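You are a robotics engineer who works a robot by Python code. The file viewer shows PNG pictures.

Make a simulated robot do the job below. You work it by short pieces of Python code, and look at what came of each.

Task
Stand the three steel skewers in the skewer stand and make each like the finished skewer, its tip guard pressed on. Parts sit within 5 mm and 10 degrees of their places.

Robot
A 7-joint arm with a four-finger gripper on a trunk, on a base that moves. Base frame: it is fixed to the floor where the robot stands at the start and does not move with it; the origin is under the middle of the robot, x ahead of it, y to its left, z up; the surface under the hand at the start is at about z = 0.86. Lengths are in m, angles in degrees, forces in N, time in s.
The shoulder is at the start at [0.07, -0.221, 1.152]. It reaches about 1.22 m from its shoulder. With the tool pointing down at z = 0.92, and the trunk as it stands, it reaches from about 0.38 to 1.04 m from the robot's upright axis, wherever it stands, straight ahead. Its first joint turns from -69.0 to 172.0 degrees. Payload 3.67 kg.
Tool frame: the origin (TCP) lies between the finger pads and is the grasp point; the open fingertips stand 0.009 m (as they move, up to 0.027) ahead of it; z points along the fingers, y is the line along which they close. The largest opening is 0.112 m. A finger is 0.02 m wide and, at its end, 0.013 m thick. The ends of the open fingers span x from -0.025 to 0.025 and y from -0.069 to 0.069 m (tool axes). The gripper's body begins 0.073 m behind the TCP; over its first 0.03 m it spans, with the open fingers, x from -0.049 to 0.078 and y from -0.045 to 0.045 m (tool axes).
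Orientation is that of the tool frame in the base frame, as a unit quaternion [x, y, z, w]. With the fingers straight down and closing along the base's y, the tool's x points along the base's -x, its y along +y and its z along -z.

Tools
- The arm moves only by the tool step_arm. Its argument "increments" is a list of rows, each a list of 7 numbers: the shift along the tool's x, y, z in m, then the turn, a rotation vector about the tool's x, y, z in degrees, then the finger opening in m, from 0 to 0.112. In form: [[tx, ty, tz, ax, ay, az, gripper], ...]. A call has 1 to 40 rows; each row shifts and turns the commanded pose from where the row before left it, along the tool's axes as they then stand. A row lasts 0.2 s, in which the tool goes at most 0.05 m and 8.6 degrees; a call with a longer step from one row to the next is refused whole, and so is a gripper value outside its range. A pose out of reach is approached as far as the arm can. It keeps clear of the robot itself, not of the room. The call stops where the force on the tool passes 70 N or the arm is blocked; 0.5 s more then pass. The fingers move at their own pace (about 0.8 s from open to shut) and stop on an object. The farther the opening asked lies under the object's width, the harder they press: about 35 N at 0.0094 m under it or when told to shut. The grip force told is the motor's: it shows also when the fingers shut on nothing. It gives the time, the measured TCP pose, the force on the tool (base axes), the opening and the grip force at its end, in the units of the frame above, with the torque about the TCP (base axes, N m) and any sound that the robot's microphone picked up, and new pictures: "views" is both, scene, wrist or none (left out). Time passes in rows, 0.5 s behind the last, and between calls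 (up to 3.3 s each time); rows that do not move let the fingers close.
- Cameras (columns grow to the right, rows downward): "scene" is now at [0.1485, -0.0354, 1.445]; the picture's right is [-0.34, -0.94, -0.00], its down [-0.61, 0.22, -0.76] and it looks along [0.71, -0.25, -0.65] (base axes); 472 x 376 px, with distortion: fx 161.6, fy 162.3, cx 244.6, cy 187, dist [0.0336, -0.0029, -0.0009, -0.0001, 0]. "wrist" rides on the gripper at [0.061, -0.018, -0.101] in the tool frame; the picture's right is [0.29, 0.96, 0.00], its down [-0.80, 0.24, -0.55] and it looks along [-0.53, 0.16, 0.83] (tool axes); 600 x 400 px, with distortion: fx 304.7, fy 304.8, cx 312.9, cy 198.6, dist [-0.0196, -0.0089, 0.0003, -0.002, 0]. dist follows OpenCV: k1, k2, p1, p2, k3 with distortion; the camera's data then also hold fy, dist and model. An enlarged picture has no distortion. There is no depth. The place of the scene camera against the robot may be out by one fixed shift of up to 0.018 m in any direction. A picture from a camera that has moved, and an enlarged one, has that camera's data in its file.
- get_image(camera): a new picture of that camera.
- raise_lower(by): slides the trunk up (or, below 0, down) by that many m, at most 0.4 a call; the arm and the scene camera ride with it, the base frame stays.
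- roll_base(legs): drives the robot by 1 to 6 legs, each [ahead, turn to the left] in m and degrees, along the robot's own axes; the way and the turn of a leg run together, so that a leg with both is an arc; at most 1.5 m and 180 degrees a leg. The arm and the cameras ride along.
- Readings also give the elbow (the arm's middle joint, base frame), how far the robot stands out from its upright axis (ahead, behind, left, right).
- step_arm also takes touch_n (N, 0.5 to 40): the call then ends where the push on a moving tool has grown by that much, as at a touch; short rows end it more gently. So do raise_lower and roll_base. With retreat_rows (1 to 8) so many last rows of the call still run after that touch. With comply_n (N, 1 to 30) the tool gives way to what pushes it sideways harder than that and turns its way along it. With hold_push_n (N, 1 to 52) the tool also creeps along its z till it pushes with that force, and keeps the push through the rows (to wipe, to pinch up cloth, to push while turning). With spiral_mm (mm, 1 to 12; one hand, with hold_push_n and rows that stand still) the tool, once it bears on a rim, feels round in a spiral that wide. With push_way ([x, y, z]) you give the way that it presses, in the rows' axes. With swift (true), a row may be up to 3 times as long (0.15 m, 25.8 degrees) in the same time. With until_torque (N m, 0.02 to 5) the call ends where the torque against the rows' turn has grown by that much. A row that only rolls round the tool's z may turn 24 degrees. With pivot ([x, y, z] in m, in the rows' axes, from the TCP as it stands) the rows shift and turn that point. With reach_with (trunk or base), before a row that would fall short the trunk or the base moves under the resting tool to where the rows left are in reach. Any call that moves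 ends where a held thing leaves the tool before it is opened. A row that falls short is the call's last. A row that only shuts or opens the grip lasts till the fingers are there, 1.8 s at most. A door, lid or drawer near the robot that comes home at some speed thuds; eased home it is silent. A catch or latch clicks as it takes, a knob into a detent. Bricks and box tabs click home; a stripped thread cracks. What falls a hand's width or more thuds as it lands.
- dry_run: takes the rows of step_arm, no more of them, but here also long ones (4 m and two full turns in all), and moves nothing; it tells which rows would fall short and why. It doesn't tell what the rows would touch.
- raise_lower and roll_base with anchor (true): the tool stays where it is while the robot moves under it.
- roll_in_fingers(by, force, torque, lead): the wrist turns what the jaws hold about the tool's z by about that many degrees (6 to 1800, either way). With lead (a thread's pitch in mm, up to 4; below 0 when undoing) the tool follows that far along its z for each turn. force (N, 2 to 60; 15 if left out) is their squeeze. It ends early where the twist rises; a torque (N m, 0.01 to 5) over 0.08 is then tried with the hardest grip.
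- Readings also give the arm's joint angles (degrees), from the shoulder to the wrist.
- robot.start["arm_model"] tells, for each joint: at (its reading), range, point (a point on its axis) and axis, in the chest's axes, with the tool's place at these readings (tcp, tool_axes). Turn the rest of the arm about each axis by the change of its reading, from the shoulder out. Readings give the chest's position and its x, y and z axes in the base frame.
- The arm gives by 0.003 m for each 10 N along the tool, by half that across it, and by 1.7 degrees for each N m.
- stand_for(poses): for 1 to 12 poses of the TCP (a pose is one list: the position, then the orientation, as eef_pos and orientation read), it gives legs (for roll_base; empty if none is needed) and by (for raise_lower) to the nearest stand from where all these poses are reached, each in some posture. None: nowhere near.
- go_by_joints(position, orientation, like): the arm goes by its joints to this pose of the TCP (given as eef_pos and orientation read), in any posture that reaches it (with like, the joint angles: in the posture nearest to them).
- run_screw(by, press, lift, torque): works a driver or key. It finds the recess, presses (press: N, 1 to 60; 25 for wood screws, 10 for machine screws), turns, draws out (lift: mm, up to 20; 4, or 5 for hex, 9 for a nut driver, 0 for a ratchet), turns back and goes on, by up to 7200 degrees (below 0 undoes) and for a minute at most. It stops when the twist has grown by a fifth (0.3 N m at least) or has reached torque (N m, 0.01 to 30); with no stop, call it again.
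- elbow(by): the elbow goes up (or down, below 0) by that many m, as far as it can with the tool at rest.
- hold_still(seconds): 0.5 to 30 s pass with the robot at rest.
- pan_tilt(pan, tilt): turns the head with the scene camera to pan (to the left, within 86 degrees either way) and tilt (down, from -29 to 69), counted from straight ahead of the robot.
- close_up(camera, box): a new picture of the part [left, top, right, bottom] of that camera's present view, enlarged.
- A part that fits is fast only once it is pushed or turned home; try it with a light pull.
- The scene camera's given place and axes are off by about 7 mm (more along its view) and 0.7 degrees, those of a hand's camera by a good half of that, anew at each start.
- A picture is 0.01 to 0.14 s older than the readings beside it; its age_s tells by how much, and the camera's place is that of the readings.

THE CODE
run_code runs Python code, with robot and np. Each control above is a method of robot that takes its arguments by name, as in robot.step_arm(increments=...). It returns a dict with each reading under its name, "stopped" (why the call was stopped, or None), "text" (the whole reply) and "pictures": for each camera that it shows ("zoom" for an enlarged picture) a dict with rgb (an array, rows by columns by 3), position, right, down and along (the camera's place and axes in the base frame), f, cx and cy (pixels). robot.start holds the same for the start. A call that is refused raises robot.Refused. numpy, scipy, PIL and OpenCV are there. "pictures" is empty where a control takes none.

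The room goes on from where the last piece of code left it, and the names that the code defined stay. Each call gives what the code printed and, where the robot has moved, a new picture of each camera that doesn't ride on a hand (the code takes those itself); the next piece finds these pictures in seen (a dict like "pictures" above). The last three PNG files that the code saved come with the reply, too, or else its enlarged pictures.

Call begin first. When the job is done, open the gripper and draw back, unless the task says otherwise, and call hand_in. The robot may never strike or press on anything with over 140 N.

Request:
begin()

```text
The code runs in /workdir/runs/start0.
time_s: 0.0
eef_pos: [0.662, -0.1074, 1.2117]
orientation: [0.001, 1.0, 0.0, 0.001]
wrist_force: [0.7, -0.3, -0.2]
ft_torque: [-0.01, -0.01, 0.01]
finger_gap: 0.1121
grip_force: 0.0
joint angles: [164.3, 1.3, 14.2, 105.4, -5.8, -59.8, 16.3]
elbow: [0.2437, -0.2249, 1.6412]
trunk travel left (down, up): [-0.6, 0.24]
robot x, y, heading: [0.002, 0.0014, 0.0]
stands out: [0.723, 0.28, 0.3, 0.3]
chest position: [-0.0, -0.0008, 1.1521]
chest axes: [[1.0, 0.0, -0.0001], [0.0, 1.0, 0.0002], [0.0001, -0.0002, 1.0]]
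head pan, tilt: [-19.6, 40.7]
at 0 s; pictures: scene
```

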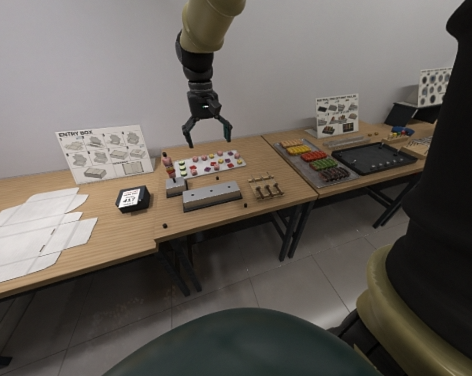

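```python
print(robot.start.keys())
for k,v in robot.start.items():
    if k!='pictures': print(k, v)
from PIL import Image
r=robot.close_up(camera='scene', box=[150,135,300,235])
print(r['text'])
Image.fromarray(r['pictures']['zoom']['rgb']).save('a.png')
r=robot.get_image(camera='wrist')
print({k:v for k,v in r['pictures']['wrist'].items() if k!='rgb'})
Image.fromarray(r['pictures']['wrist']['rgb']).save('b.png')
```

```text
dict_keys(['stopped', 'text', 'time_s', 'eef_pos', 'orientation', 'wrist_force', 'ft_torque', 'finger_gap', 'grip_force', 'joint angles', 'elbow', 'trunk travel left (down, up)', 'robot x, y, heading', 'stands out', 'chest position', 'chest axes', 'head pan, tilt', 'pictures', 'arm_model'])
stopped None
text time_s: 0.0
eef_pos: [0.662, -0.1074, 1.2117]
orientation: [0.001, 1.0, 0.0, 0.001]
wrist_force: [0.7, -0.3, -0.2]
ft_torque: [-0.01, -0.01, 0.01]
finger_gap: 0.1121
grip_force: 0.0
joint angles: [164.3, 1.3, 14.2, 105.4, -5.8, -59.8, 16.3]
elbow: [0.2437, -0.2249, 1.6412]
trunk travel left (down, up): [-0.6, 0.24]
robot x, y, heading: [0.002, 0.0014, 0.0]
stands out: [0.723, 0.28, 0.3, 0.3]
chest position: [-0.0, -0.0008, 1.1521]
chest axes: [[1.0, 0.0, -0.0001], [0.0, 1.0, 0.0002], [0.0001, -0.0002, 1.0]]
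head pan, tilt: [-19.6, 40.7]
time_s 0.0
eef_pos [0.662, -0.1074, 1.2117]
orientation [0.001, 1.0, 0.0, 0.001]
wrist_force [0.7, -0.3, -0.2]
ft_torque [-0.01, -0.01, 0.01]
finger_gap 0.1121
grip_force 0.0
joint angles [164.3, 1.3, 14.2, 105.4, -5.8, -59.8, 16.3]
elbow [0.2437, -0.2249, 1.6412]
trunk travel left (down, up) [-0.6, 0.24]
robot x, y, heading [0.002, 0.0014, 0.0]
stands out [0.723, 0.28, 0.3, 0.3]
chest position [-0.0, -0.0008, 1.1521]
chest axes [[1.0, 0.0, -0.0001], [0.0, 1.0, 0.0002], [0.0001, -0.0002, 1.0]]
head pan, tilt [-19.6, 40.7]
arm_model {'at': [164.32, 1.29, 14.18, 105.35, -5.79, -59.84, 16.26], 'range': [[-66.0, 170.0], [-23.0, 147.0], [-147.0, 147.0], [2.0, 144.0], [-164.0, 164.0], [-115.0, 115.0], [-172.0, 172.0]], 'point': [[0.0698, -0.1359, 0.0001], [0.0698, -0.2212, 0.0001], [0.112, -0.2247, 0.1503], [0.2445, -0.2239, 0.4913], [0.3905, -0.1851, 0.4456], [0.6615, -0.1061, 0.2816], [0.6615, -0.1061, 0.2266]], 'axis': [[0.0, -1.0, 0.0002], [0.9628, -0.0001, -0.2701], [0.2701, -0.0223, 0.9626], [-0.23, 0.9693, 0.087], [0.8301, 0.242, -0.5023], [0.2801, -0.96, 0.0003], [0.0001, -0.0003, -1.0]], 'slides': [False, False, False, False, False, False, False], 'tcp': [0.6615, -0.1062, 0.0601], 'tool_axes': [[-1.0, 0.0, -0.0001], [0.0, 1.0, -0.0003], [0.0001, -0.0003, -1.0]]}
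3.17 times; it has an f, cx and cy of its own
{'position': array([ 0.6009, -0.1261,  1.3143]), 'right': array([-2.877e-01,  9.577e-01,  2.000e-04]), 'down': array([0.7974, 0.2394, 0.5539]), 'along': array([ 0.5305,  0.1595, -0.8326]), 'f': 304.7, 'cx': 312.9, 'cy': 198.6, 'fy': 304.8, 'dist': array([-0.0196, -0.0089,  0.0003, -0.002 ,  0.    ]), 'model': 'radial', 'age_s': 0.116}
at 0 s; pictures: a.png, b.png
```

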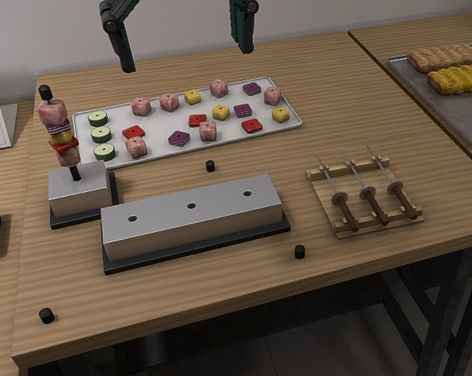

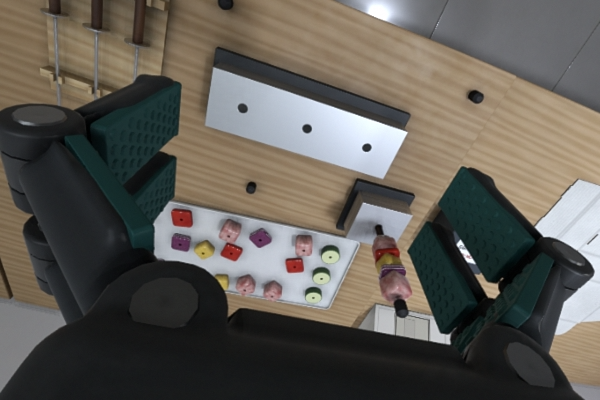

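```python
def zoom(cam, box, name):
    r=robot.close_up(camera=cam, box=box)
    p=r['pictures']['zoom']
    Image.fromarray(p['rgb']).save(name)
    print(p['rgb'].shape, r['text'])
    return p
z1=zoom('scene',[150,145,200,205],'a.png')
z2=zoom('wrist',[320,170,470,330],'b.png')
z3=zoom('wrist',[150,180,370,330],'c.png')
```

```text
(376, 472, 3) 6.33 times; it has an f, cx and cy of its own
(396, 600, 3) 2.44 times; it has an f, cx and cy of its own
(396, 600, 3) 2.62 times; it has an f, cx and cy of its own
at 0 s; pictures: a.png, b.png, c.png
```

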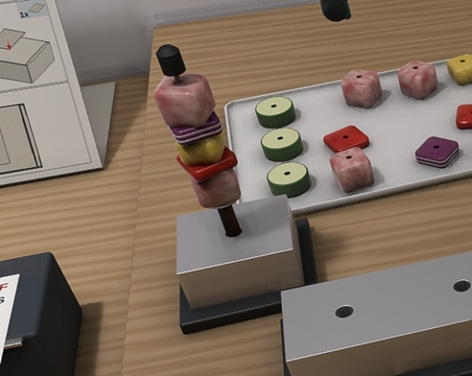

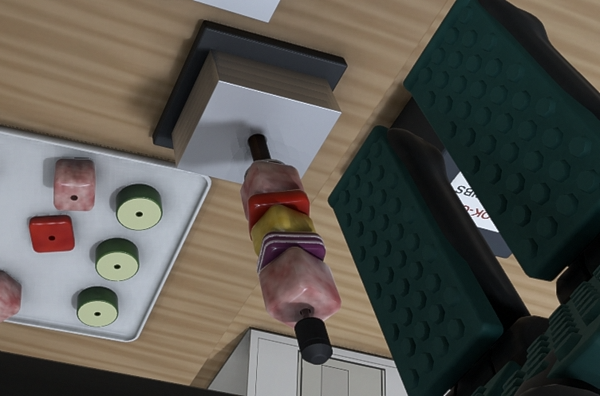

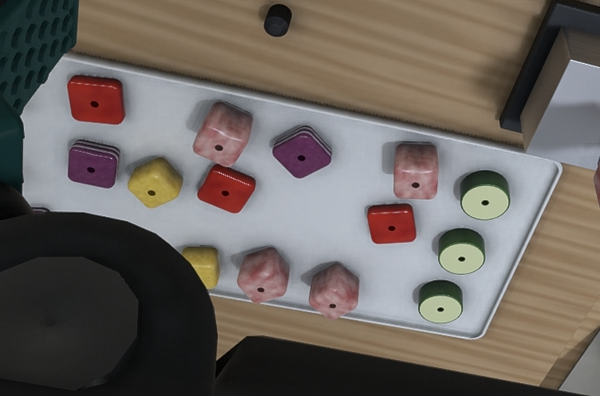

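```python
import cv2, pickle
from scipy.spatial.transform import Rotation as Rot
np.set_printoptions(precision=4, suppress=True, linewidth=160)
def ray(pic,u,v):
    fx=pic['f']; fy=pic.get('fy',fx)
    K=np.array([[fx,0,pic['cx']],[0,fy,pic['cy']],[0,0,1]])
    d=pic.get('dist',None)
    if d is None: x=(u-pic['cx'])/fx; y=(v-pic['cy'])/fy
    else:
        x,y=cv2.undistortPoints(np.array([[[u,v]]],float),K,np.array(d,float))[0,0]
    w=np.array(pic['right'])*x+np.array(pic['down'])*y+np.array(pic['along'])
    return np.array(pic['position'],float), w/np.linalg.norm(w)
def onz(pic,u,v,z):
    o,w=ray(pic,u,v); return o+w*(z-o[2])/w[2]
def proj(pic,P):
    P=np.atleast_2d(P)-np.array(pic['position'])
    c=np.stack([P@np.array(pic['right']),P@np.array(pic['down']),P@np.array(pic['along'])],1)
    fx=pic['f']; fy=pic.get('fy',fx)
    K=np.array([[fx,0,pic['cx']],[0,fy,pic['cy']],[0,0,1]])
    d=pic.get('dist',None); d=np.zeros(5) if d is None else np.array(d,float)
    return cv2.projectPoints(c,np.zeros(3),np.zeros(3),K,d)[0][:,0]
def tri(obs):
    A=np.zeros((3,3)); b=np.zeros(3); rs=[]
    for pic,u,v in obs:
        o,w=ray(pic,u,v); M=np.eye(3)-np.outer(w,w); A+=M; b+=M@o; rs.append((o,M))
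    P=np.linalg.solve(A,b)
    return P,[round(float(np.linalg.norm(M@(P-o)))*1000,2) for o,M in rs]
w0=r['pictures']['wrist']
s0=robot.start['pictures']['scene']
print({k:v for k,v in z1.items() if k!='rgb'})
zs=zoom('scene',[150,135,300,235],'a.png')
for n,a,b in [('h1',(132,218),(367,147)),('h2',(191,206),(307,128)),('h3',(247,194),(242,108)),('g1',(46,313),(477,97)),('g2',(210,163),(251,188)),('top',(44,88),(402,313)),('zuc',(104,149),(331,255))]:
    print(n,tri([(zs,*a),(w0,*b)]))
for n,a in [('g3',(300,250)),('sk1h',(354,226)),('sk1t',(317,152)),('sk3h',(414,214)),('sk3t',(368,146))]:
    print(n,onz(zs,*a,0.875))
```

```text
{'position': array([ 0.1485, -0.0354,  1.445 ]), 'right': array([-0.3357, -0.942 , -0.0002]), 'down': array([-0.6144,  0.2191, -0.7579]), 'along': array([ 0.714 , -0.2543, -0.6523]), 'f': 1022.6, 'cx': 672.1, 'cy': 262.8, 'age_s': 0.13}
(376, 472, 3) 3.17 times; it has an f, cx and cy of its own
h1 (array([0.7499, 0.0036, 0.9199]), [6.45, 6.45])
h2 (array([ 0.746 , -0.0845,  0.9223]), [6.81, 6.81])
h3 (array([ 0.7414, -0.1716,  0.9269]), [6.91, 6.91])
g1 (array([0.647 , 0.1355, 0.88  ]), [4.85, 4.85])
g2 (array([ 0.8781, -0.1402,  0.8961]), [7.32, 7.32])
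top (array([0.8954, 0.085 , 1.0732]), [4.45, 4.45])
zuc (array([0.9962, 0.0352, 0.8844]), [7.77, 7.77])
g3 [ 0.6488 -0.2185  0.875 ]
sk1h [ 0.6687 -0.317   0.875 ]
sk1t [ 0.8742 -0.3341  0.875 ]
sk3h [ 0.6614 -0.4208  0.875 ]
sk3t [ 0.8596 -0.433   0.875 ]
at 0 s; pictures: a.png
```

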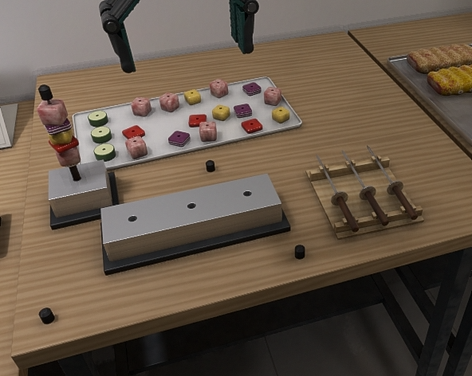

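```python
class S: pass
S.last=robot.start; S.grip=0.112
def pose(r=None):
    r=r or S.last
    return np.array(r['eef_pos'],float), Rot.from_quat(r['orientation'])
def brief(r):
    p,R=pose(r)
    print('t',r['time_s'],'p',p,'z',R.as_matrix()[:,2].round(3),'y',R.as_matrix()[:,1].round(3),'F',r['wrist_force'],'T',r['ft_torque'],'gap',r['finger_gap'],'gf',r['grip_force'],'STOP',r['stopped'], ('SOUND '+str(r['sound'])) if 'sound' in r else '')
    extra=[l for l in r['text'].split('\n') if not any(l.startswith(k) for k in ['time_s','eef_pos','orientation','wrist_force','ft_torque','finger_gap','grip_force','joint angles','elbow','trunk travel','robot x','stands out','chest','head pan'])]
    if extra: print('   ',extra)
def Rdown(yaw=0,tilt=0):
    # fingers down; yaw about base z; tilt: fingers lean toward (yawed) +x
    return Rot.from_euler('z',yaw,degrees=True)*Rot.from_euler('y',180-tilt,degrees=True)
def rows_to(p0,R0,p1,R1,g,step=0.04,astep=8.0):
    rv=(R0.inv()*R1).as_rotvec()
    n=max(1,int(np.ceil(np.linalg.norm(p1-p0)/step-1e-9)),int(np.ceil(np.degrees(np.linalg.norm(rv))/astep-1e-9)))
    rows=[];R=R0
    for i in range(n):
        t=R.inv().apply((p1-p0)/n)
        rows.append([*map(float,t),*map(float,np.degrees(rv)/n),float(g)])
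        R=R*Rot.from_rotvec(rv/n)
    return rows
def step(rows,quiet=False,**k):
    r=robot.step_arm(increments=rows,**k); S.last=r; S.grip=rows[-1][6]
    if not quiet: brief(r)
    return r
def move(p=None,R=None,g=None,step_=0.04,astep=8.0,still=0,quiet=False,**k):
    p0,R0=pose()
    p=p0 if p is None else np.array(p,float); R=R0 if R is None else R; g=S.grip if g is None else g
    rows=rows_to(p0,R0,p,R,g,step_,astep)+[[0,0,0,0,0,0,float(g)]]*still
    while len(rows)>40:
        r=step(rows[:40],quiet=True,**k); rows=rows[40:]
        if r['stopped']: brief(r); return r
    return step(rows,quiet=quiet,**k)
def wpic(name=None):
    p=robot.get_image(camera='wrist')['pictures']['wrist']
    if name: Image.fromarray(p['rgb']).save(name)
    return p
def zoom(cam, box, name=None):
    p=robot.close_up(camera=cam, box=[int(b) for b in box])['pictures']['zoom']
    if name: Image.fromarray(p['rgb']).save(name)
    return p
print(Rdown().as_quat())
move([0.68,-0.37,1.15],Rdown())
wa=wpic('a.png')
move([0.76,-0.37,1.08],Rdown())
wb=wpic('b.png')
```

```text
[0. 1. 0. 0.]
t 2.0 p [ 0.6796 -0.3692  1.1508] z [ 0.002 -0.    -1.   ] y [0.002 1.    0.   ] F [0.4, -0.1, -0.4] T [-0.01, 0.0, 0.0] gap 0.1121 gf 0.0 STOP None 
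    ["joints allow a turn about the tool's z of: [140.0, -210.0]"]
t 3.8 p [ 0.7641 -0.3693  1.0787] z [ 0.002 -0.    -1.   ] y [0.002 1.    0.   ] F [0.8, -0.2, -0.7] T [0.01, 0.02, -0.01] gap 0.1121 gf 0.1 STOP None 
    ["joints allow a turn about the tool's z of: [170.0, -200.0]"]
at 4 s; pictures: scene, a.png, b.png
```

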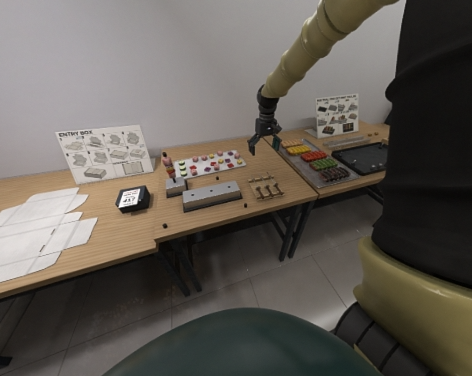

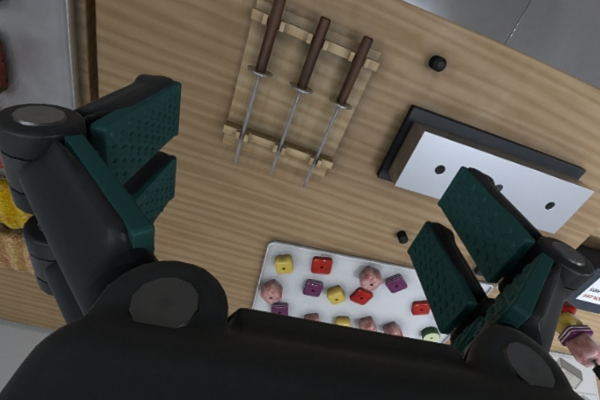

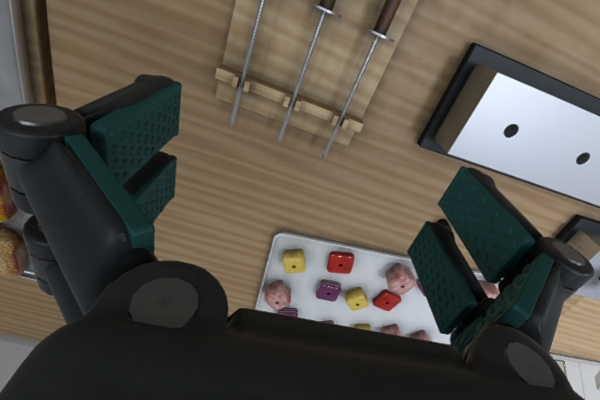

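```python
r=step([[0,0,0,0,0,0,0.112]]*2)
print(r['chest position'], r['joint angles'])
move([0.66,-0.37,1.03],Rdown(),still=2)
print(S.last['chest position'], S.last['joint angles'])
wc=wpic('a.png')
zc=zoom('wrist',[170,0,440,180],'b.png')
```

```text
t 5.0 p [ 0.7634 -0.3686  1.0797] z [ 0.002 -0.    -1.   ] y [0.002 1.    0.   ] F [-0.3, -0.9, -1.2] T [0.03, 0.01, 0.03] gap 0.1121 gf 0.1 STOP None 
    ['mean force: [-0.11, 0.19, 0.0]', "joints allow a turn about the tool's z of: [170.0, -200.0]"]
[-0.0002, -0.0009, 1.1521] [149.1, 16.3, -0.6, 96.0, -17.1, -53.2, 1.4]
t 6.5 p [ 0.6565 -0.3712  1.0321] z [-0.002 -0.    -1.   ] y [-0.008  1.     0.   ] F [0.4, -0.1, 0.2] T [0.01, -0.04, -0.01] gap 0.1121 gf 0.0 STOP None 
    ['mean force: [-0.61, 0.2, -0.17]', "joints allow a turn about the tool's z of: [150.0, -210.0]"]
[0.0002, 0.0003, 1.1517] [155.3, 17.2, -4.9, 112.9, -20.3, -42.2, 2.9]
at 6 s; pictures: scene, a.png, b.png
```

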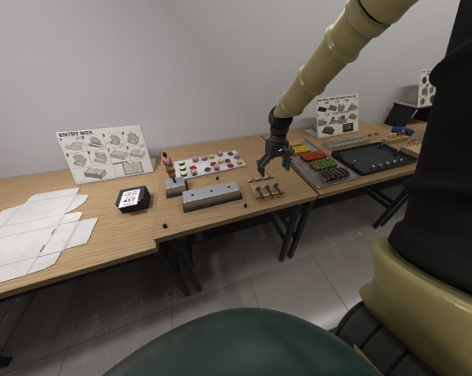

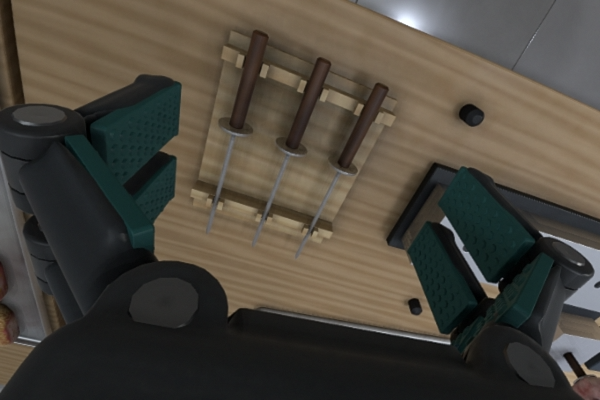

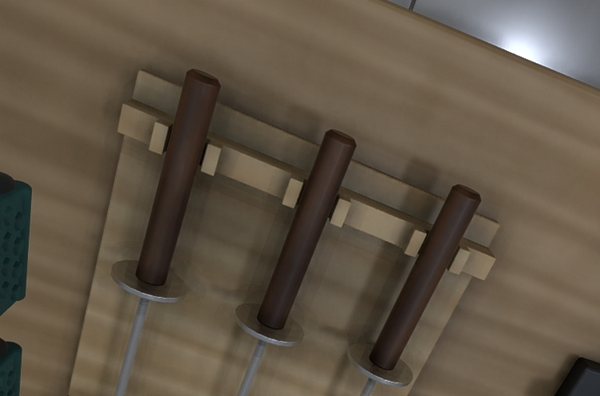

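```python
r=robot.hold_still(seconds=1.0); S.last=r; brief(r)
move([0.66,-0.37,1.03],Rdown(),still=2)
move([0.66,-0.37,1.03],Rdown(),still=2)
move([0.66,-0.30,1.03],Rdown(),step_=0.015,still=2)
move([0.66,-0.30,1.03],Rdown(),still=2)
move([0.72,-0.30,1.03],Rdown(),step_=0.015,still=2)
move([0.72,-0.30,1.03],Rdown(),still=2)
```

```text
t 7.5 p [ 0.6568 -0.3712  1.0319] z [-0.004 -0.    -1.   ] y [-0.008  1.     0.   ] F [0.2, -0.3, 0.2] T [0.03, 0.02, 0.0] gap 0.1121 gf 0.1 STOP None 
    ['mean force: [-0.02, -0.07, -0.23]']
t 8.2 p [ 0.6597 -0.3708  1.0304] z [-0.004  0.    -1.   ] y [0. 1. 0.] F [0.1, 0.2, -0.5] T [-0.01, 0.02, 0.01] gap 0.1121 gf 0.0 STOP None 
    ['mean force: [0.05, -0.03, 0.14]', "joints allow a turn about the tool's z of: [150.0, -210.0]"]
t 8.8 p [ 0.661  -0.3695  1.0288] z [-0.004  0.    -1.   ] y [0. 1. 0.] F [0.5, 0.7, -0.5] T [-0.01, 0.0, 0.0] gap 0.1121 gf 0.1 STOP None 
    ['mean force: [0.18, -0.63, -0.3]', "joints allow a turn about the tool's z of: [150.0, -210.0]"]
t 10.5 p [ 0.6602 -0.3019  1.0279] z [ 0.004  0.    -1.   ] y [0. 1. 0.] F [0.1, 0.2, 0.4] T [0.0, 0.01, 0.02] gap 0.1121 gf 0.1 STOP None 
    ['mean force: [-0.3, 0.18, 0.18]', "joints allow a turn about the tool's z of: [120.0, -220.0]"]
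t 11.2 p [ 0.6602 -0.2998  1.0328] z [ 0.004  0.    -1.   ] y [0. 1. 0.] F [-0.1, -1.5, 0.4] T [0.0, 0.03, -0.05] gap 0.1121 gf 0.1 STOP None 
    ['mean force: [0.04, 0.17, 0.04]', "joints allow a turn about the tool's z of: [120.0, -220.0]"]
t 12.7 p [ 0.7181 -0.298   1.0277] z [ 0.002  0.    -1.   ] y [0. 1. 0.] F [0.0, 0.0, -0.3] T [-0.02, 0.03, -0.02] gap 0.1121 gf 0.0 STOP None 
    ['mean force: [0.3, -0.08, -0.04]', "joints allow a turn about the tool's z of: [130.0, -210.0]"]
t 13.3 p [ 0.7202 -0.2998  1.0308] z [ 0.002  0.    -1.   ] y [0. 1. 0.] F [-0.4, -0.8, 0.7] T [-0.01, -0.02, -0.02] gap 0.1121 gf 0.1 STOP None 
    ['mean force: [-0.1, -0.28, -0.3]', "joints allow a turn about the tool's z of: [130.0, -210.0]"]
at 13 s; pictures: scene
```

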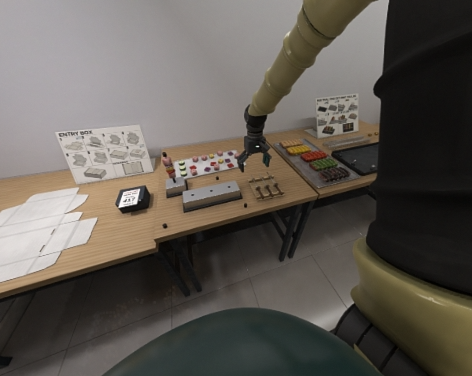

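```python
def goto(p,R=None,g=None,tol=0.0007,n=3,quiet=False,step_=0.04,astep=8.0,**k):
    p=np.array(p,float); R=pose()[1] if R is None else R
    r=move(p,R,g,step_=step_,astep=astep,still=2,quiet=True,**k)
    for i in range(n):
        if r['stopped']: break
        pm,Rm=pose()
        if np.linalg.norm(pm-p)<tol and np.degrees((Rm.inv()*R).magnitude())<0.4: break
        pe=pm+(p-pm)*0.75
        r=move(pe,Rm*Rot.from_rotvec((Rm.inv()*R).as_rotvec()*0.75),g,still=2,quiet=True,**k)
    if not quiet or r['stopped']: brief(r)
    return r
def snap(name=None):
    p=wpic(name); p=dict(p); p['tp'],p['tR']=pose(); return p
# camera in the tool frame, as given
pm,Rm=pose(); pp=wpic()
CAMp=Rm.inv().apply(pp['position']-pm); CAMR=Rm.inv()*Rot.from_matrix(np.stack([pp['right'],pp['down'],pp['along']],1))
print(CAMp,CAMR.as_matrix().T)
def lookpose(T,R,d,u=300,v=120):
    w=CAMR.apply([(u-312.9)/304.7,(v-198.6)/304.8,1]); w/=np.linalg.norm(w)
    return np.array(T)-R.apply(CAMp+w*d)
T=[0.746,-0.0845,0.922]
for yaw,tilt,d in [(0,0,0.28),(0,-20,0.25),(60,0,0.28),(120,0,0.28),(180,0,0.28),(-60,0,0.28)]:
    print(yaw,tilt,lookpose(T,Rdown(yaw,tilt),d))
views=[]
for yaw,tilt,d in [(0,0,0.28),(0,-20,0.26),(-60,0,0.28)]:
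    R=Rdown(yaw,tilt); goto(lookpose(T,R,d),R,n=0); views.append(snap('v%d.png'%len(views)))
```

```text
[ 0.0611 -0.0186 -0.1022] [[ 0.2884  0.9575 -0.0015]
 [-0.7986  0.2397 -0.552 ]
 [-0.5282  0.1604  0.8338]]
0 0 [ 0.7165 -0.0816  1.0842]
0 -20 [ 0.7732 -0.0799  1.0546]
60 0 [ 0.7288 -0.1086  1.0842]
120 0 [ 0.7583 -0.1115  1.0842]
180 0 [ 0.7755 -0.0874  1.0842]
-60 0 [ 0.7337 -0.0575  1.0842]
t 15.1 p [ 0.7185 -0.0812  1.0846] z [-0.006  0.    -1.   ] y [0. 1. 0.] F [0.1, -0.7, 0.2] T [-0.01, 0.01, -0.02] gap 0.1121 gf 0.1 STOP None 
    ['mean force: [-0.13, 0.94, 0.17]', "joints allow a turn about the tool's z of: [60.0, -230.0]"]
t 17.1 p [ 0.772  -0.0787  1.0657] z [-0.341  0.    -0.94 ] y [ 0.002  1.    -0.   ] F [-0.9, -0.6, 0.4] T [0.03, 0.0, -0.02] gap 0.1121 gf 0.1 STOP None 
    ['mean force: [-0.07, 0.17, 0.32]', "joints allow a turn about the tool's z of: [70.0, -220.0]"]
t 20.3 p [ 0.735  -0.0602  1.0821] z [-0.003 -0.001 -1.   ] y [ 0.867  0.498 -0.003] F [-0.7, 0.1, -0.1] T [0.0, -0.02, -0.03] gap 0.1121 gf 0.1 STOP None 
    ['mean force: [0.04, -0.26, 0.11]', "joints allow a turn about the tool's z of: [0.0, -290.0]"]
at 20 s; pictures: scene, v0.png, v1.png, v2.png
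```

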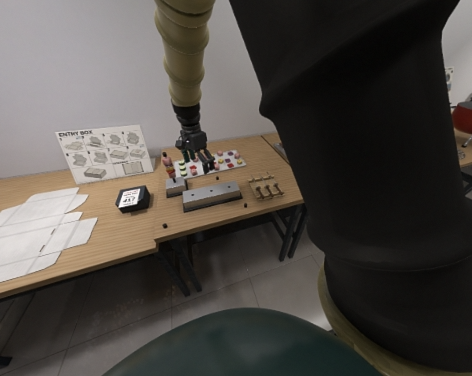

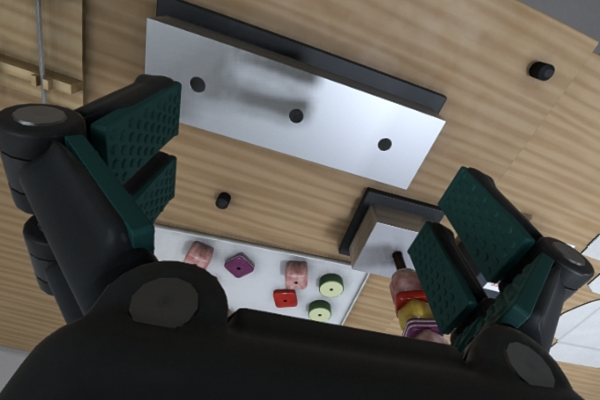

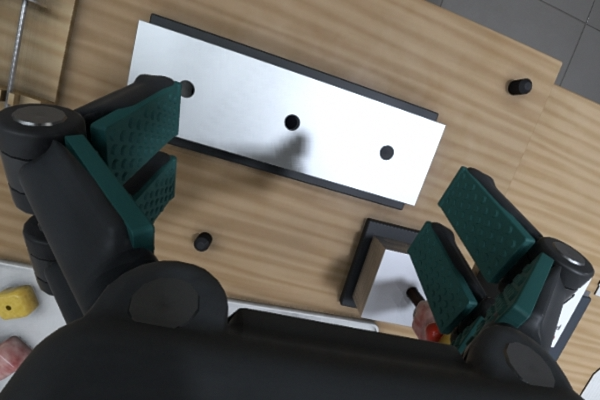

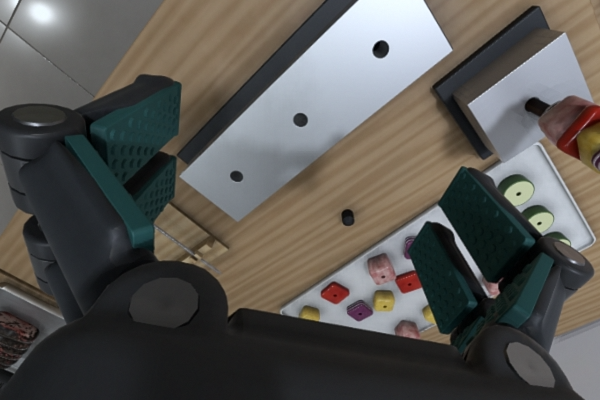

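```python
r=robot.get_image(camera='wrist'); print(r.keys(), r['text'])
print(robot.start['pictures'].keys())
p0,R0=pose(robot.start)
print(R0.inv().apply(w0['position']-p0), (R0.inv()*Rot.from_matrix(np.stack([w0['right'],w0['down'],w0['along']],1))).as_matrix().T)
for v in views: print(v['tR'].inv().apply(v['position']-v['tp']))
for yaw,tilt,d in [(0,0,0.33),(60,0,0.30),(120,0,0.30),(180,0,0.30)]:
    R=Rdown(yaw,tilt); goto(lookpose(T,R,d,v=100),R,n=1); views.append(snap('v%d.png'%len(views))); print(S.last['joint angles'],S.last['chest position'])
```

```text
dict_keys(['stopped', 'text', 'taken', 'pictures']) taken
dict_keys(['scene', 'wrist'])
[ 0.0609 -0.0188 -0.1027] [[ 0.2896  0.9571 -0.0008]
 [-0.798   0.241  -0.5523]
 [-0.5285  0.1606  0.8336]]
[ 0.0611 -0.0204 -0.1025]
[ 0.0605 -0.0202 -0.1017]
[ 0.061  -0.0189 -0.1036]
t 23.3 p [ 0.7177 -0.0782  1.1361] z [-0.002  0.002 -1.   ] y [0.002 1.    0.002] F [-0.8, -0.4, 0.4] T [0.01, -0.02, -0.02] gap 0.1121 gf 0.0 STOP None 
    ['mean force: [0.02, 0.15, 0.07]', "joints allow a turn about the tool's z of: [70.0, -230.0]"]
[153.9, 1.6, 17.6, 100.7, -10.8, -55.2, 21.6] [0.0002, 0.0011, 1.1512]
t 26.2 p [ 0.7308 -0.0982  1.1099] z [ 0.003 -0.001 -1.   ] y [-0.866  0.5   -0.003] F [0.1, -0.4, 0.1] T [-0.03, -0.02, -0.01] gap 0.1121 gf 0.1 STOP None 
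    ['mean force: [-0.16, -0.34, 0.01]', "joints allow a turn about the tool's z of: [140.0, -170.0]"]
[146.9, 13.7, 27.9, 100.8, -30.8, -57.5, -24.4] [0.0002, 0.001, 1.1521]
t 29.0 p [ 0.7519 -0.1049  1.1078] z [-0.001 -0.002 -1.   ] y [-0.865 -0.501  0.002] F [0.7, -0.8, 0.2] T [-0.03, 0.0, 0.01] gap 0.1121 gf 0.1 STOP None 
    ['mean force: [-0.18, 0.13, 0.23]', "joints allow a turn about the tool's z of: [200.0, -110.0]"]
[139.1, 22.5, 39.9, 97.8, -44.8, -66.0, -75.6] [0.0002, 0.0008, 1.1515]
t 31.8 p [ 0.7642 -0.0912  1.1091] z [ 0.002  0.004 -1.   ] y [-0.002 -1.    -0.004] F [0.5, -0.1, 0.1] T [-0.02, -0.02, 0.03] gap 0.1121 gf 0.0 STOP None 
    ['mean force: [0.2, -0.06, -0.07]', "joints allow a turn about the tool's z of: [260.0, -50.0]"]
[131.3, 26.8, 51.3, 95.2, -53.7, -73.0, -129.7] [0.0002, 0.0008, 1.1518]
at 32 s; pictures: scene, v4.png, v5.png, v6.png
```

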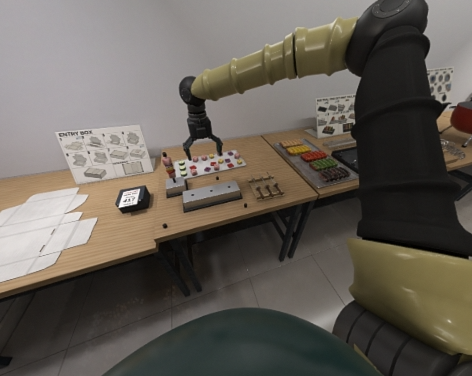

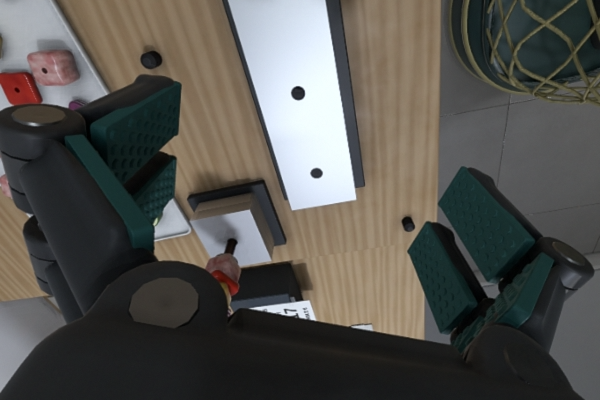

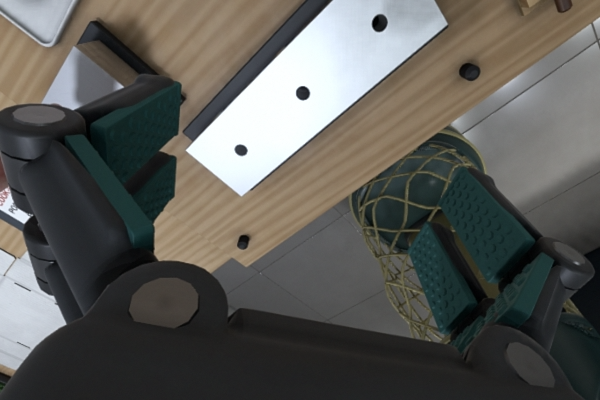

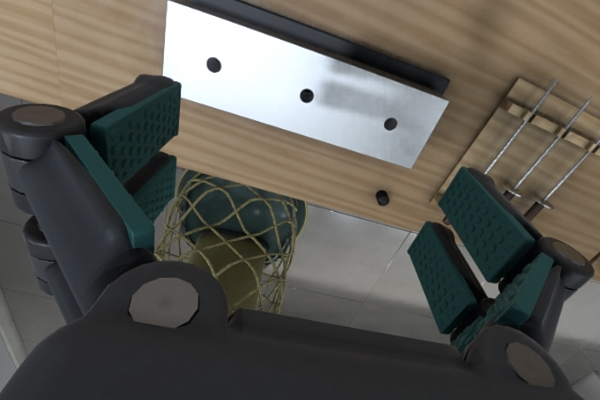

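```python
from scipy.optimize import least_squares
from scipy import ndimage as ndi
def darkblob(pic,u,v,rad=14):
    g=pic['rgb'].astype(float).mean(2); u=int(round(u)); v=int(round(v))
    u0=max(u-rad,0); v0=max(v-rad,0)
    sub=g[v0:v+rad+1,u0:u+rad+1]
    hi=np.percentile(sub,75); lo=sub.min()
    m=sub<(hi*0.55+lo*0.45)
    lab,n=ndi.label(m)
    cs=ndi.center_of_mass(m,lab,range(1,n+1)); k=int(np.argmin([np.hypot(c[1]+u0-u,c[0]+v0-v) for c in cs]))+1
    mm=ndi.binary_fill_holes(lab==k); inner=ndi.binary_erosion(mm); outer=ndi.binary_dilation(mm,iterations=1)
    lo2=np.median(sub[inner]) if inner.any() else lo
    w=np.clip((hi-sub)/(hi-lo2),0,1)*outer; w[inner]=1
    c=ndi.center_of_mass(w); return c[1]+u0,c[0]+v0,2*np.sqrt(w.sum()/np.pi)
H0=np.array([[0.75,0.0036,0.92],[0.746,-0.0845,0.92],[0.7414,-0.172,0.92]])
ob=[(0,0,385,144),(0,1,296,116),(0,2,198,85),(1,0,387,152),(1,1,292,122),(2,0,381,48),(2,1,301,120),(2,2,237,176),(4,0,316,173),(4,1,298,93),(5,0,241,150),(5,1,303,93),(5,2,379,23),(6,0,214,65),(6,1,307,96),(6,2,391,124)]
OB=[(views[i],j,*darkblob(views[i],u,v)) for i,j,u,v in ob]
for j in range(3):
    P,e=tri([(o[0],o[2],o[3]) for o in OB if o[1]==j]); print(P,e); H0[j]=P
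for j in range(3):
    u,v=proj(views[3],H0[j])[0]; OB.append((views[3],j,*darkblob(views[3],u,v)))
for j,(u,v) in enumerate([(367,147),(307,128),(242,108)]):
    w0=dict(w0); w0['tp'],w0['tR']=pose(robot.start); OB.append((w0,j,*darkblob(w0,u,v,10)))
for v in views+[w0]:
    Rc=Rot.from_matrix(np.stack([v['right'],v['down'],v['along']],1))
    print(v['tR'].inv().apply(v['position']-v['tp']), np.degrees((CAMR.inv()*v['tR'].inv()*Rc).as_rotvec()))
def fixpic(pic,x,mode):
    q=dict(pic)
    if mode==0:
        Rc=Rot.from_matrix(np.stack([pic['right'],pic['down'],pic['along']],1)); pc=np.array(pic['position'])
    else:
        Rc=pic['tR']*CAMR; pc=pic['tp']+pic['tR'].apply(CAMp)
    q['position']=pc+Rc.apply(x[:3]); M=(Rc*Rot.from_rotvec(x[3:6])).as_matrix()
    q['right'],q['down'],q['along']=M.T; return q
for mode in (0,1):
    def res(x):
        out=[]
        for pic,j,u,v,d in OB: out+=list(proj(fixpic(pic,x,mode),x[6+3*j:9+3*j])[0]-[u,v])
        return np.r_[out,x[:3]/0.004*0.3,x[3:6]/0.007*0.3]
    s=least_squares(res,np.r_[np.zeros(6),H0.ravel()],x_scale=0.001)
    print(mode,s.x[:3],np.degrees(s.x[3:6]),'\n',s.x[6:].reshape(3,3),np.sqrt(np.mean(s.fun[:-6]**2)))
    print(s.fun[:-6].round(1))
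print([round(o[4]*np.dot(H0[o[1]]-o[0]['position'],o[0]['along'])/304.7,4) for o in OB])
```

```text
[ 0.7512 -0.0007  0.9126] [1.03, 0.43, 0.51, 1.04, 0.39, 0.75]
[ 0.7481 -0.0904  0.9104] [4.56, 0.77, 1.34, 2.28, 1.41, 0.65]
[ 0.7461 -0.1797  0.9121] [0.8, 0.61, 1.12, 0.78]
[ 0.0611 -0.0204 -0.1025] [-0.0609 -0.1319  0.0727]
[ 0.0605 -0.0202 -0.1017] [-0.03    0.0999 -0.1751]
[ 0.061  -0.0189 -0.1036] [-0.2458 -0.0396 -0.1368]
[ 0.0611 -0.0191 -0.1031] [-0.0595 -0.0805 -0.0157]
[ 0.0617 -0.0187 -0.1012] [-0.3113 -0.1594  0.0789]
[ 0.0606 -0.0182 -0.1029] [-0.0407 -0.0293 -0.0294]
[ 0.0632 -0.0172 -0.1033] [-0.2162 -0.0545  0.0437]
[ 0.0609 -0.0188 -0.1027] [-0.0202  0.0055 -0.0846]
0 [ 0.0003  0.0025 -0.0052] [ 0.2319  0.0641 -0.1741] 
 [[ 0.751   0.0014  0.9106]
 [ 0.7483 -0.0904  0.9088]
 [ 0.7462 -0.1818  0.9103]] 1.02414386412333
[-0.   0.5  2.   4.4  0.3  0.3 -0.7  0.3 -0.7 -0.7 -0.1 -1.2 -0.2 -1.9  0.2 -1.1  0.  -0.8  0.3 -2.2  0.3 -0.1  1.  -0.7  0.9 -0.6 -0.4  0.7 -0.6  0.5 -0.9
  0.7 -0.6  1.  -0.5  0.2 -0.5  1.   0.4  0.4  0.  -0.5 -0.3  0. ]
1 [-0.0022  0.0001  0.0002] [ 0.0687  0.4395 -0.137 ] 
 [[ 0.7503  0.0009  0.9098]
 [ 0.748  -0.0893  0.907 ]
 [ 0.7463 -0.1793  0.908 ]] 0.8123270852891418
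[-0.9  0.1  1.1  3.6 -0.7 -0.5 -0.8 -0.1 -0.7 -0.4  0.4 -1.  -0.1 -1.5  0.4 -0.4 -0.  -0.1  0.6 -1.3  0.2  1.2  0.9  0.4  0.2  0.7  0.  -0.2  0.4 -0.4  0.
 -0.5 -0.6  0.7 -0.5 -0.2 -0.4  0.7  0.3  0.1  0.2 -0.7  0.2  0.1]
[np.float64(0.0127), np.float64(0.0204), np.float64(0.0133), np.float64(0.0129), np.float64(0.0135), np.float64(0.0138), np.float64(0.0131), np.float64(0.0121), np.float64(0.0124), np.float64(0.0134), np.float64(0.0126), np.float64(0.0134), np.float64(0.014), np.float64(0.0136), np.float64(0.0135), np.float64(0.0131), np.float64(0.0128), np.float64(0.0134), np.float64(0.0138), np.float64(0.0125), np.float64(0.0128), np.float64(0.0129)]
at 32 s; pictures: none, as the robot has not moved
```

```python
OB=[o for o in OB if not (o[0] is views[0] and o[1]==1)]+[(views[0],1,*darkblob(views[0],296,116,8))]
print(OB[-1][1:])
OB=OB[:-1]
CAMp=np.array([0.061,-0.0188,-0.1026])
sol={}
for mode in (0,1):
    def res(x):
        out=[]
        for pic,j,u,v,d in OB: out+=list(proj(fixpic(pic,x,mode),x[6+3*j:9+3*j])[0]-[u,v])
        return np.r_[out,x[:3]/0.004*0.5,x[3:6]/0.007*0.5,(x[8]-x[11])*3000,(x[14]-x[11])*3000]
    s=least_squares(res,np.r_[np.zeros(6),H0.ravel()],x_scale=0.001); sol[mode]=s.x
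    print(mode,s.x[:3],np.degrees(s.x[3:6]),'\n',s.x[6:].reshape(3,3),np.sqrt(np.mean(s.fun[:-8]**2)))
    print(s.fun[:-8].round(1))
    C=np.linalg.inv(s.jac.T@s.jac)*0.5**2; print('sd',np.sqrt(np.diag(C)))
for i in range(4):
    r=robot.hold_still(seconds=0.5); S.last=r; v=snap(); print(v['tp'],r['orientation'],v['position'],v['along'], darkblob(v,307,96))
```

```text
(1, np.float64(295.7146434294872), np.float64(115.10995092147436), np.float64(14.233132109118896))
0 [-0.0003 -0.0002 -0.002 ] [-0.1716  0.1696 -0.315 ] 
 [[ 0.7506 -0.0002  0.913 ]
 [ 0.7488 -0.0898  0.913 ]
 [ 0.7464 -0.1798  0.913 ]] 0.5848282607378787
[ 0.1  0.9  0.2  0.8 -0.2  0.1  0.  -0.1  0.2 -0.7  0.5 -0.7  0.2 -0.9  0.1 -1.1 -0.1 -1.2  0.4 -0.3  0.4 -0.4  1.2 -0.5 -0.5  0.6 -0.9  0.3 -0.9  0.7 -0.6
  0.7 -0.3  1.  -0.5  0.8  0.1  0.1  0.3  0.2  0.1 -0.1]
sd [0.0008 0.0011 0.0023 0.0028 0.0029 0.0057 0.0005 0.0007 0.0012 0.0002 0.0002 0.0012 0.0006 0.0008 0.0012]
1 [-0.0018 -0.0015  0.001 ] [-0.2415  0.4251 -0.246 ] 
 [[ 0.7503  0.0004  0.911 ]
 [ 0.7484 -0.089   0.9109]
 [ 0.7464 -0.1782  0.9109]] 0.48428820203877593
[-0.9  0.2 -0.9 -0.  -0.6 -0.3 -0.3 -0.1  0.6 -0.9  0.5 -0.3  0.3 -0.1 -0.  -0.4  0.1 -0.4  0.2  0.9  0.4  0.8  0.4  1.   0.  -0.6  0.3 -0.5  0.1 -0.3 -0.5
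  0.4 -0.4  0.6 -0.4  0.7  0.3 -0.3  0.4 -0.1  0.5  0. ]
sd [0.0008 0.0011 0.0023 0.0028 0.0029 0.0058 0.0005 0.0007 0.0012 0.0002 0.0002 0.0012 0.0006 0.0008 0.0012]
[ 0.7644 -0.0913  1.1089] [1.0, -0.001, 0.0, -0.002] [ 0.8274 -0.0747  1.2125] [-0.5302 -0.1558 -0.8335] (np.float64(305.95475127757294), np.float64(95.63870021778037), np.float64(13.880053683789194))
[ 0.7644 -0.0913  1.1089] [1.0, -0.001, 0.0, -0.002] [ 0.8274 -0.0747  1.2125] [-0.5301 -0.1558 -0.8335] (np.float64(305.9440541674951), np.float64(95.65585304968299), np.float64(13.872269027994802))
[ 0.7644 -0.0913  1.109 ] [1.0, -0.001, 0.0, -0.002] [ 0.8274 -0.0747  1.2125] [-0.5301 -0.1558 -0.8335] (np.float64(305.93607765977623), np.float64(95.64135691257349), np.float64(13.874803360692306))
[ 0.7644 -0.0913  1.1089] [1.0, -0.001, 0.0, -0.002] [ 0.8274 -0.0747  1.2125] [-0.5301 -0.1558 -0.8335] (np.float64(305.9508311552535), np.float64(95.63321484579195), np.float64(13.848753459007613))
at 34 s; pictures: scene
```

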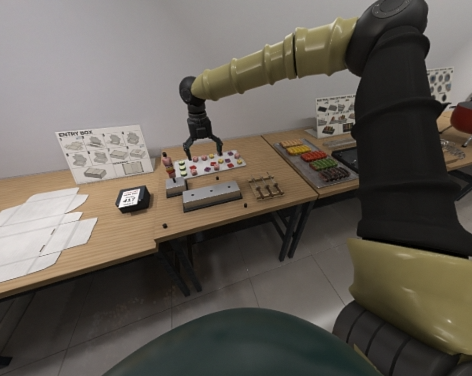

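```python
def cal(pic):
    a=fixpic(pic,sol[0],0); 
    if 'tp' not in pic: return a
    b=fixpic(pic,sol[1],1)
    q=dict(pic); q['position']=(a['position']+b['position'])/2
    Ra=Rot.from_matrix(np.stack([a['right'],a['down'],a['along']],1)); Rb=Rot.from_matrix(np.stack([b['right'],b['down'],b['along']],1))
    q['right'],q['down'],q['along']=(Ra*Rot.from_rotvec((Ra.inv()*Rb).as_rotvec()/2)).as_matrix().T
    return q
def snapc(name=None): return cal(snap(name))
def zoomc(box,name=None):
    z=dict(zoom('wrist',box,name)); 
    return z
HOLE=(sol[0][6:]+sol[1][6:]).reshape(3,3)/2; print(HOLE)
def crop(pic,box,s,name,marks=()):
    l,t,r_,b=[int(x) for x in box]
    im=Image.fromarray(pic['rgb']).crop((l,t,r_,b)).resize(((r_-l)*s,(b-t)*s),Image.BICUBIC)
    a=np.array(im).copy()
    for (u,v) in marks: cv2.drawMarker(a,(int((u-l+0.5)*s),int((v-t+0.5)*s)),(0,255,0),cv2.MARKER_CROSS,9,1)
    Image.fromarray(a).save(name)
R=Rdown(180,0)
goto(lookpose([0.77,-0.375,0.885],R,0.24,v=110),R,n=1); k1=snapc('a.png')
R=Rdown(180,-25)
goto(lookpose([0.77,-0.375,0.885],R,0.24,v=130),R,n=1); k2=snapc('b.png')
R=Rdown(110,0)
goto(lookpose([0.77,-0.375,0.885],R,0.24,v=100),R,n=1); k3=snapc('c.png')
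```

```text
[[ 0.7505  0.0001  0.912 ]
 [ 0.7486 -0.0894  0.912 ]
 [ 0.7464 -0.179   0.9119]]
t 37.2 p [ 0.7811 -0.3834  1.0099] z [-0.004 -0.004 -1.   ] y [-0.002 -1.     0.004] F [0.4, 0.6, -1.1] T [0.0, -0.02, -0.01] gap 0.1121 gf 0.0 STOP None 
    ['mean force: [-0.11, -0.11, -0.21]', "joints allow a turn about the tool's z of: [360.0, -20.0]"]
t 39.4 p [ 0.7401 -0.378   1.0052] z [ 0.424  0.004 -0.906] y [ 0.003 -1.    -0.003] F [0.0, 1.0, -0.3] T [0.01, -0.01, 0.01] gap 0.1121 gf 0.0 STOP None 
    ['mean force: [-0.18, 0.03, -0.08]', "joints allow a turn about the tool's z of: [300.0, -40.0]"]
t 43.1 p [ 0.7622 -0.3817  1.0147] z [-0.001 -0.004 -1.   ] y [-0.939 -0.343  0.002] F [0.9, 0.2, -0.3] T [0.0, -0.03, -0.03] gap 0.1121 gf 0.1 STOP None 
    ['mean force: [0.0, -0.3, -0.12]', "joints allow a turn about the tool's z of: [330.0, -90.0]"]
at 43 s; pictures: scene, a.png, b.png, c.png
```

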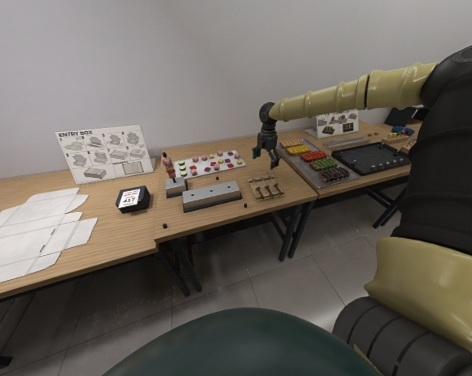

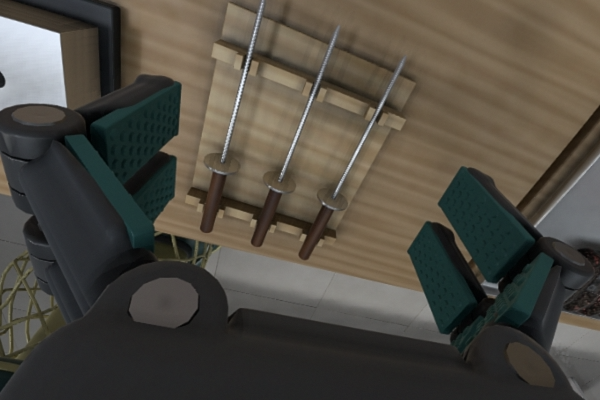

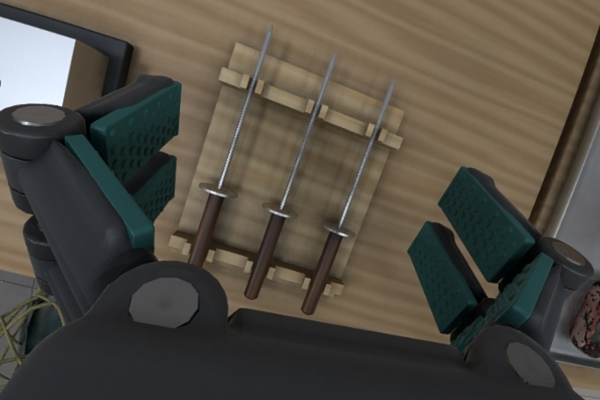

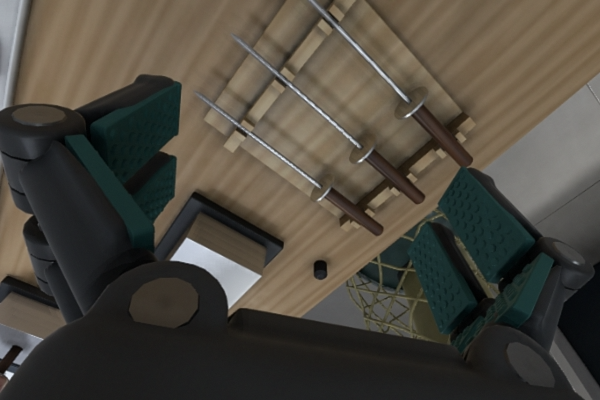

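```python
wc_=cal(wc); wb_=cal(wb)
SK={}
dat={
 0:dict(tip=[(k2,272,25),(k3,195,94),(wc_,296,259),(wb_,324,158)],disc=[(k1,222,163),(k2,218,191),(k3,322,192),(wc_,343,166)],end=[(k1,206,228),(k3,379,230),(wc_,382,87)]),
 1:dict(tip=[(k1,339,25),(k2,335,52),(k3,232,35),(wc_,253,247),(wb_,280,143)],disc=[(k1,279,181),(k2,280,211),(k3,363,153),(wc_,292,148)],end=[(k1,256,242),(k2,250,296),(k3,419,199),(wc_,324,61)]),
 2:dict(tip=[(k1,406,56),(k2,393,79),(wc_,208,233),(wb_,232,127)],disc=[(k1,332,199),(k2,338,229),(k3,411,105),(wc_,236,128)],end=[(k1,303,256),(k2,307,311),(k3,467,162),(wc_,260,35)])}
for i,d in dat.items():
    SK[i]={}
    for n,o in d.items():
        P,e=tri(o); SK[i][n]=P; print(i,n,P,e)
    a=SK[i]; print('  blade',np.linalg.norm(a['tip']-a['disc']),'handle',np.linalg.norm(a['end']-a['disc']),'yaw',np.degrees(np.arctan2(*(a['tip']-a['end'])[[1,0]])))
pts=np.array([P for a in SK.values() for P in a.values()])
crop(k2,[160,10,420,330],3,'a.png',proj(k2,pts))
crop(k3,[180,0,490,250],3,'b.png',proj(k3,pts))
crop(wc_,[180,20,420,270],4,'c.png',proj(wc_,pts))
```

```text
0 tip [ 0.8347 -0.3352  0.8908] [1.04, 0.7, 0.72, 0.27]
0 disc [ 0.71   -0.326   0.8902] [2.02, 0.88, 2.65, 0.53]
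0 end [ 0.6356 -0.3209  0.8871] [0.45, 0.26, 0.32]
  blade 0.1250244747870862 handle 0.07464093795586718 yaw -4.104291084099765
1 tip [ 0.8326 -0.3843  0.889 ] [0.99, 0.16, 0.67, 0.22, 0.93]
1 disc [ 0.7067 -0.3749  0.8902] [2.05, 0.82, 2.34, 0.26]
1 end [ 0.6316 -0.3702  0.8871] [0.55, 0.36, 0.82, 0.39]
  blade 0.12620862204048056 handle 0.07529982562465874 yaw -4.020370471232125
2 tip [ 0.8292 -0.434   0.8877] [1.15, 1.04, 0.7, 1.57]
2 disc [ 0.7034 -0.4246  0.8897] [0.77, 0.4, 1.09, 0.17]
2 end [ 0.6286 -0.4199  0.8886] [0.23, 0.27, 0.27, 0.43]
  blade 0.1261916648470404 handle 0.0749436930252753 yaw -4.003917796819044
at 43 s; pictures: a.png, b.png, c.png
```

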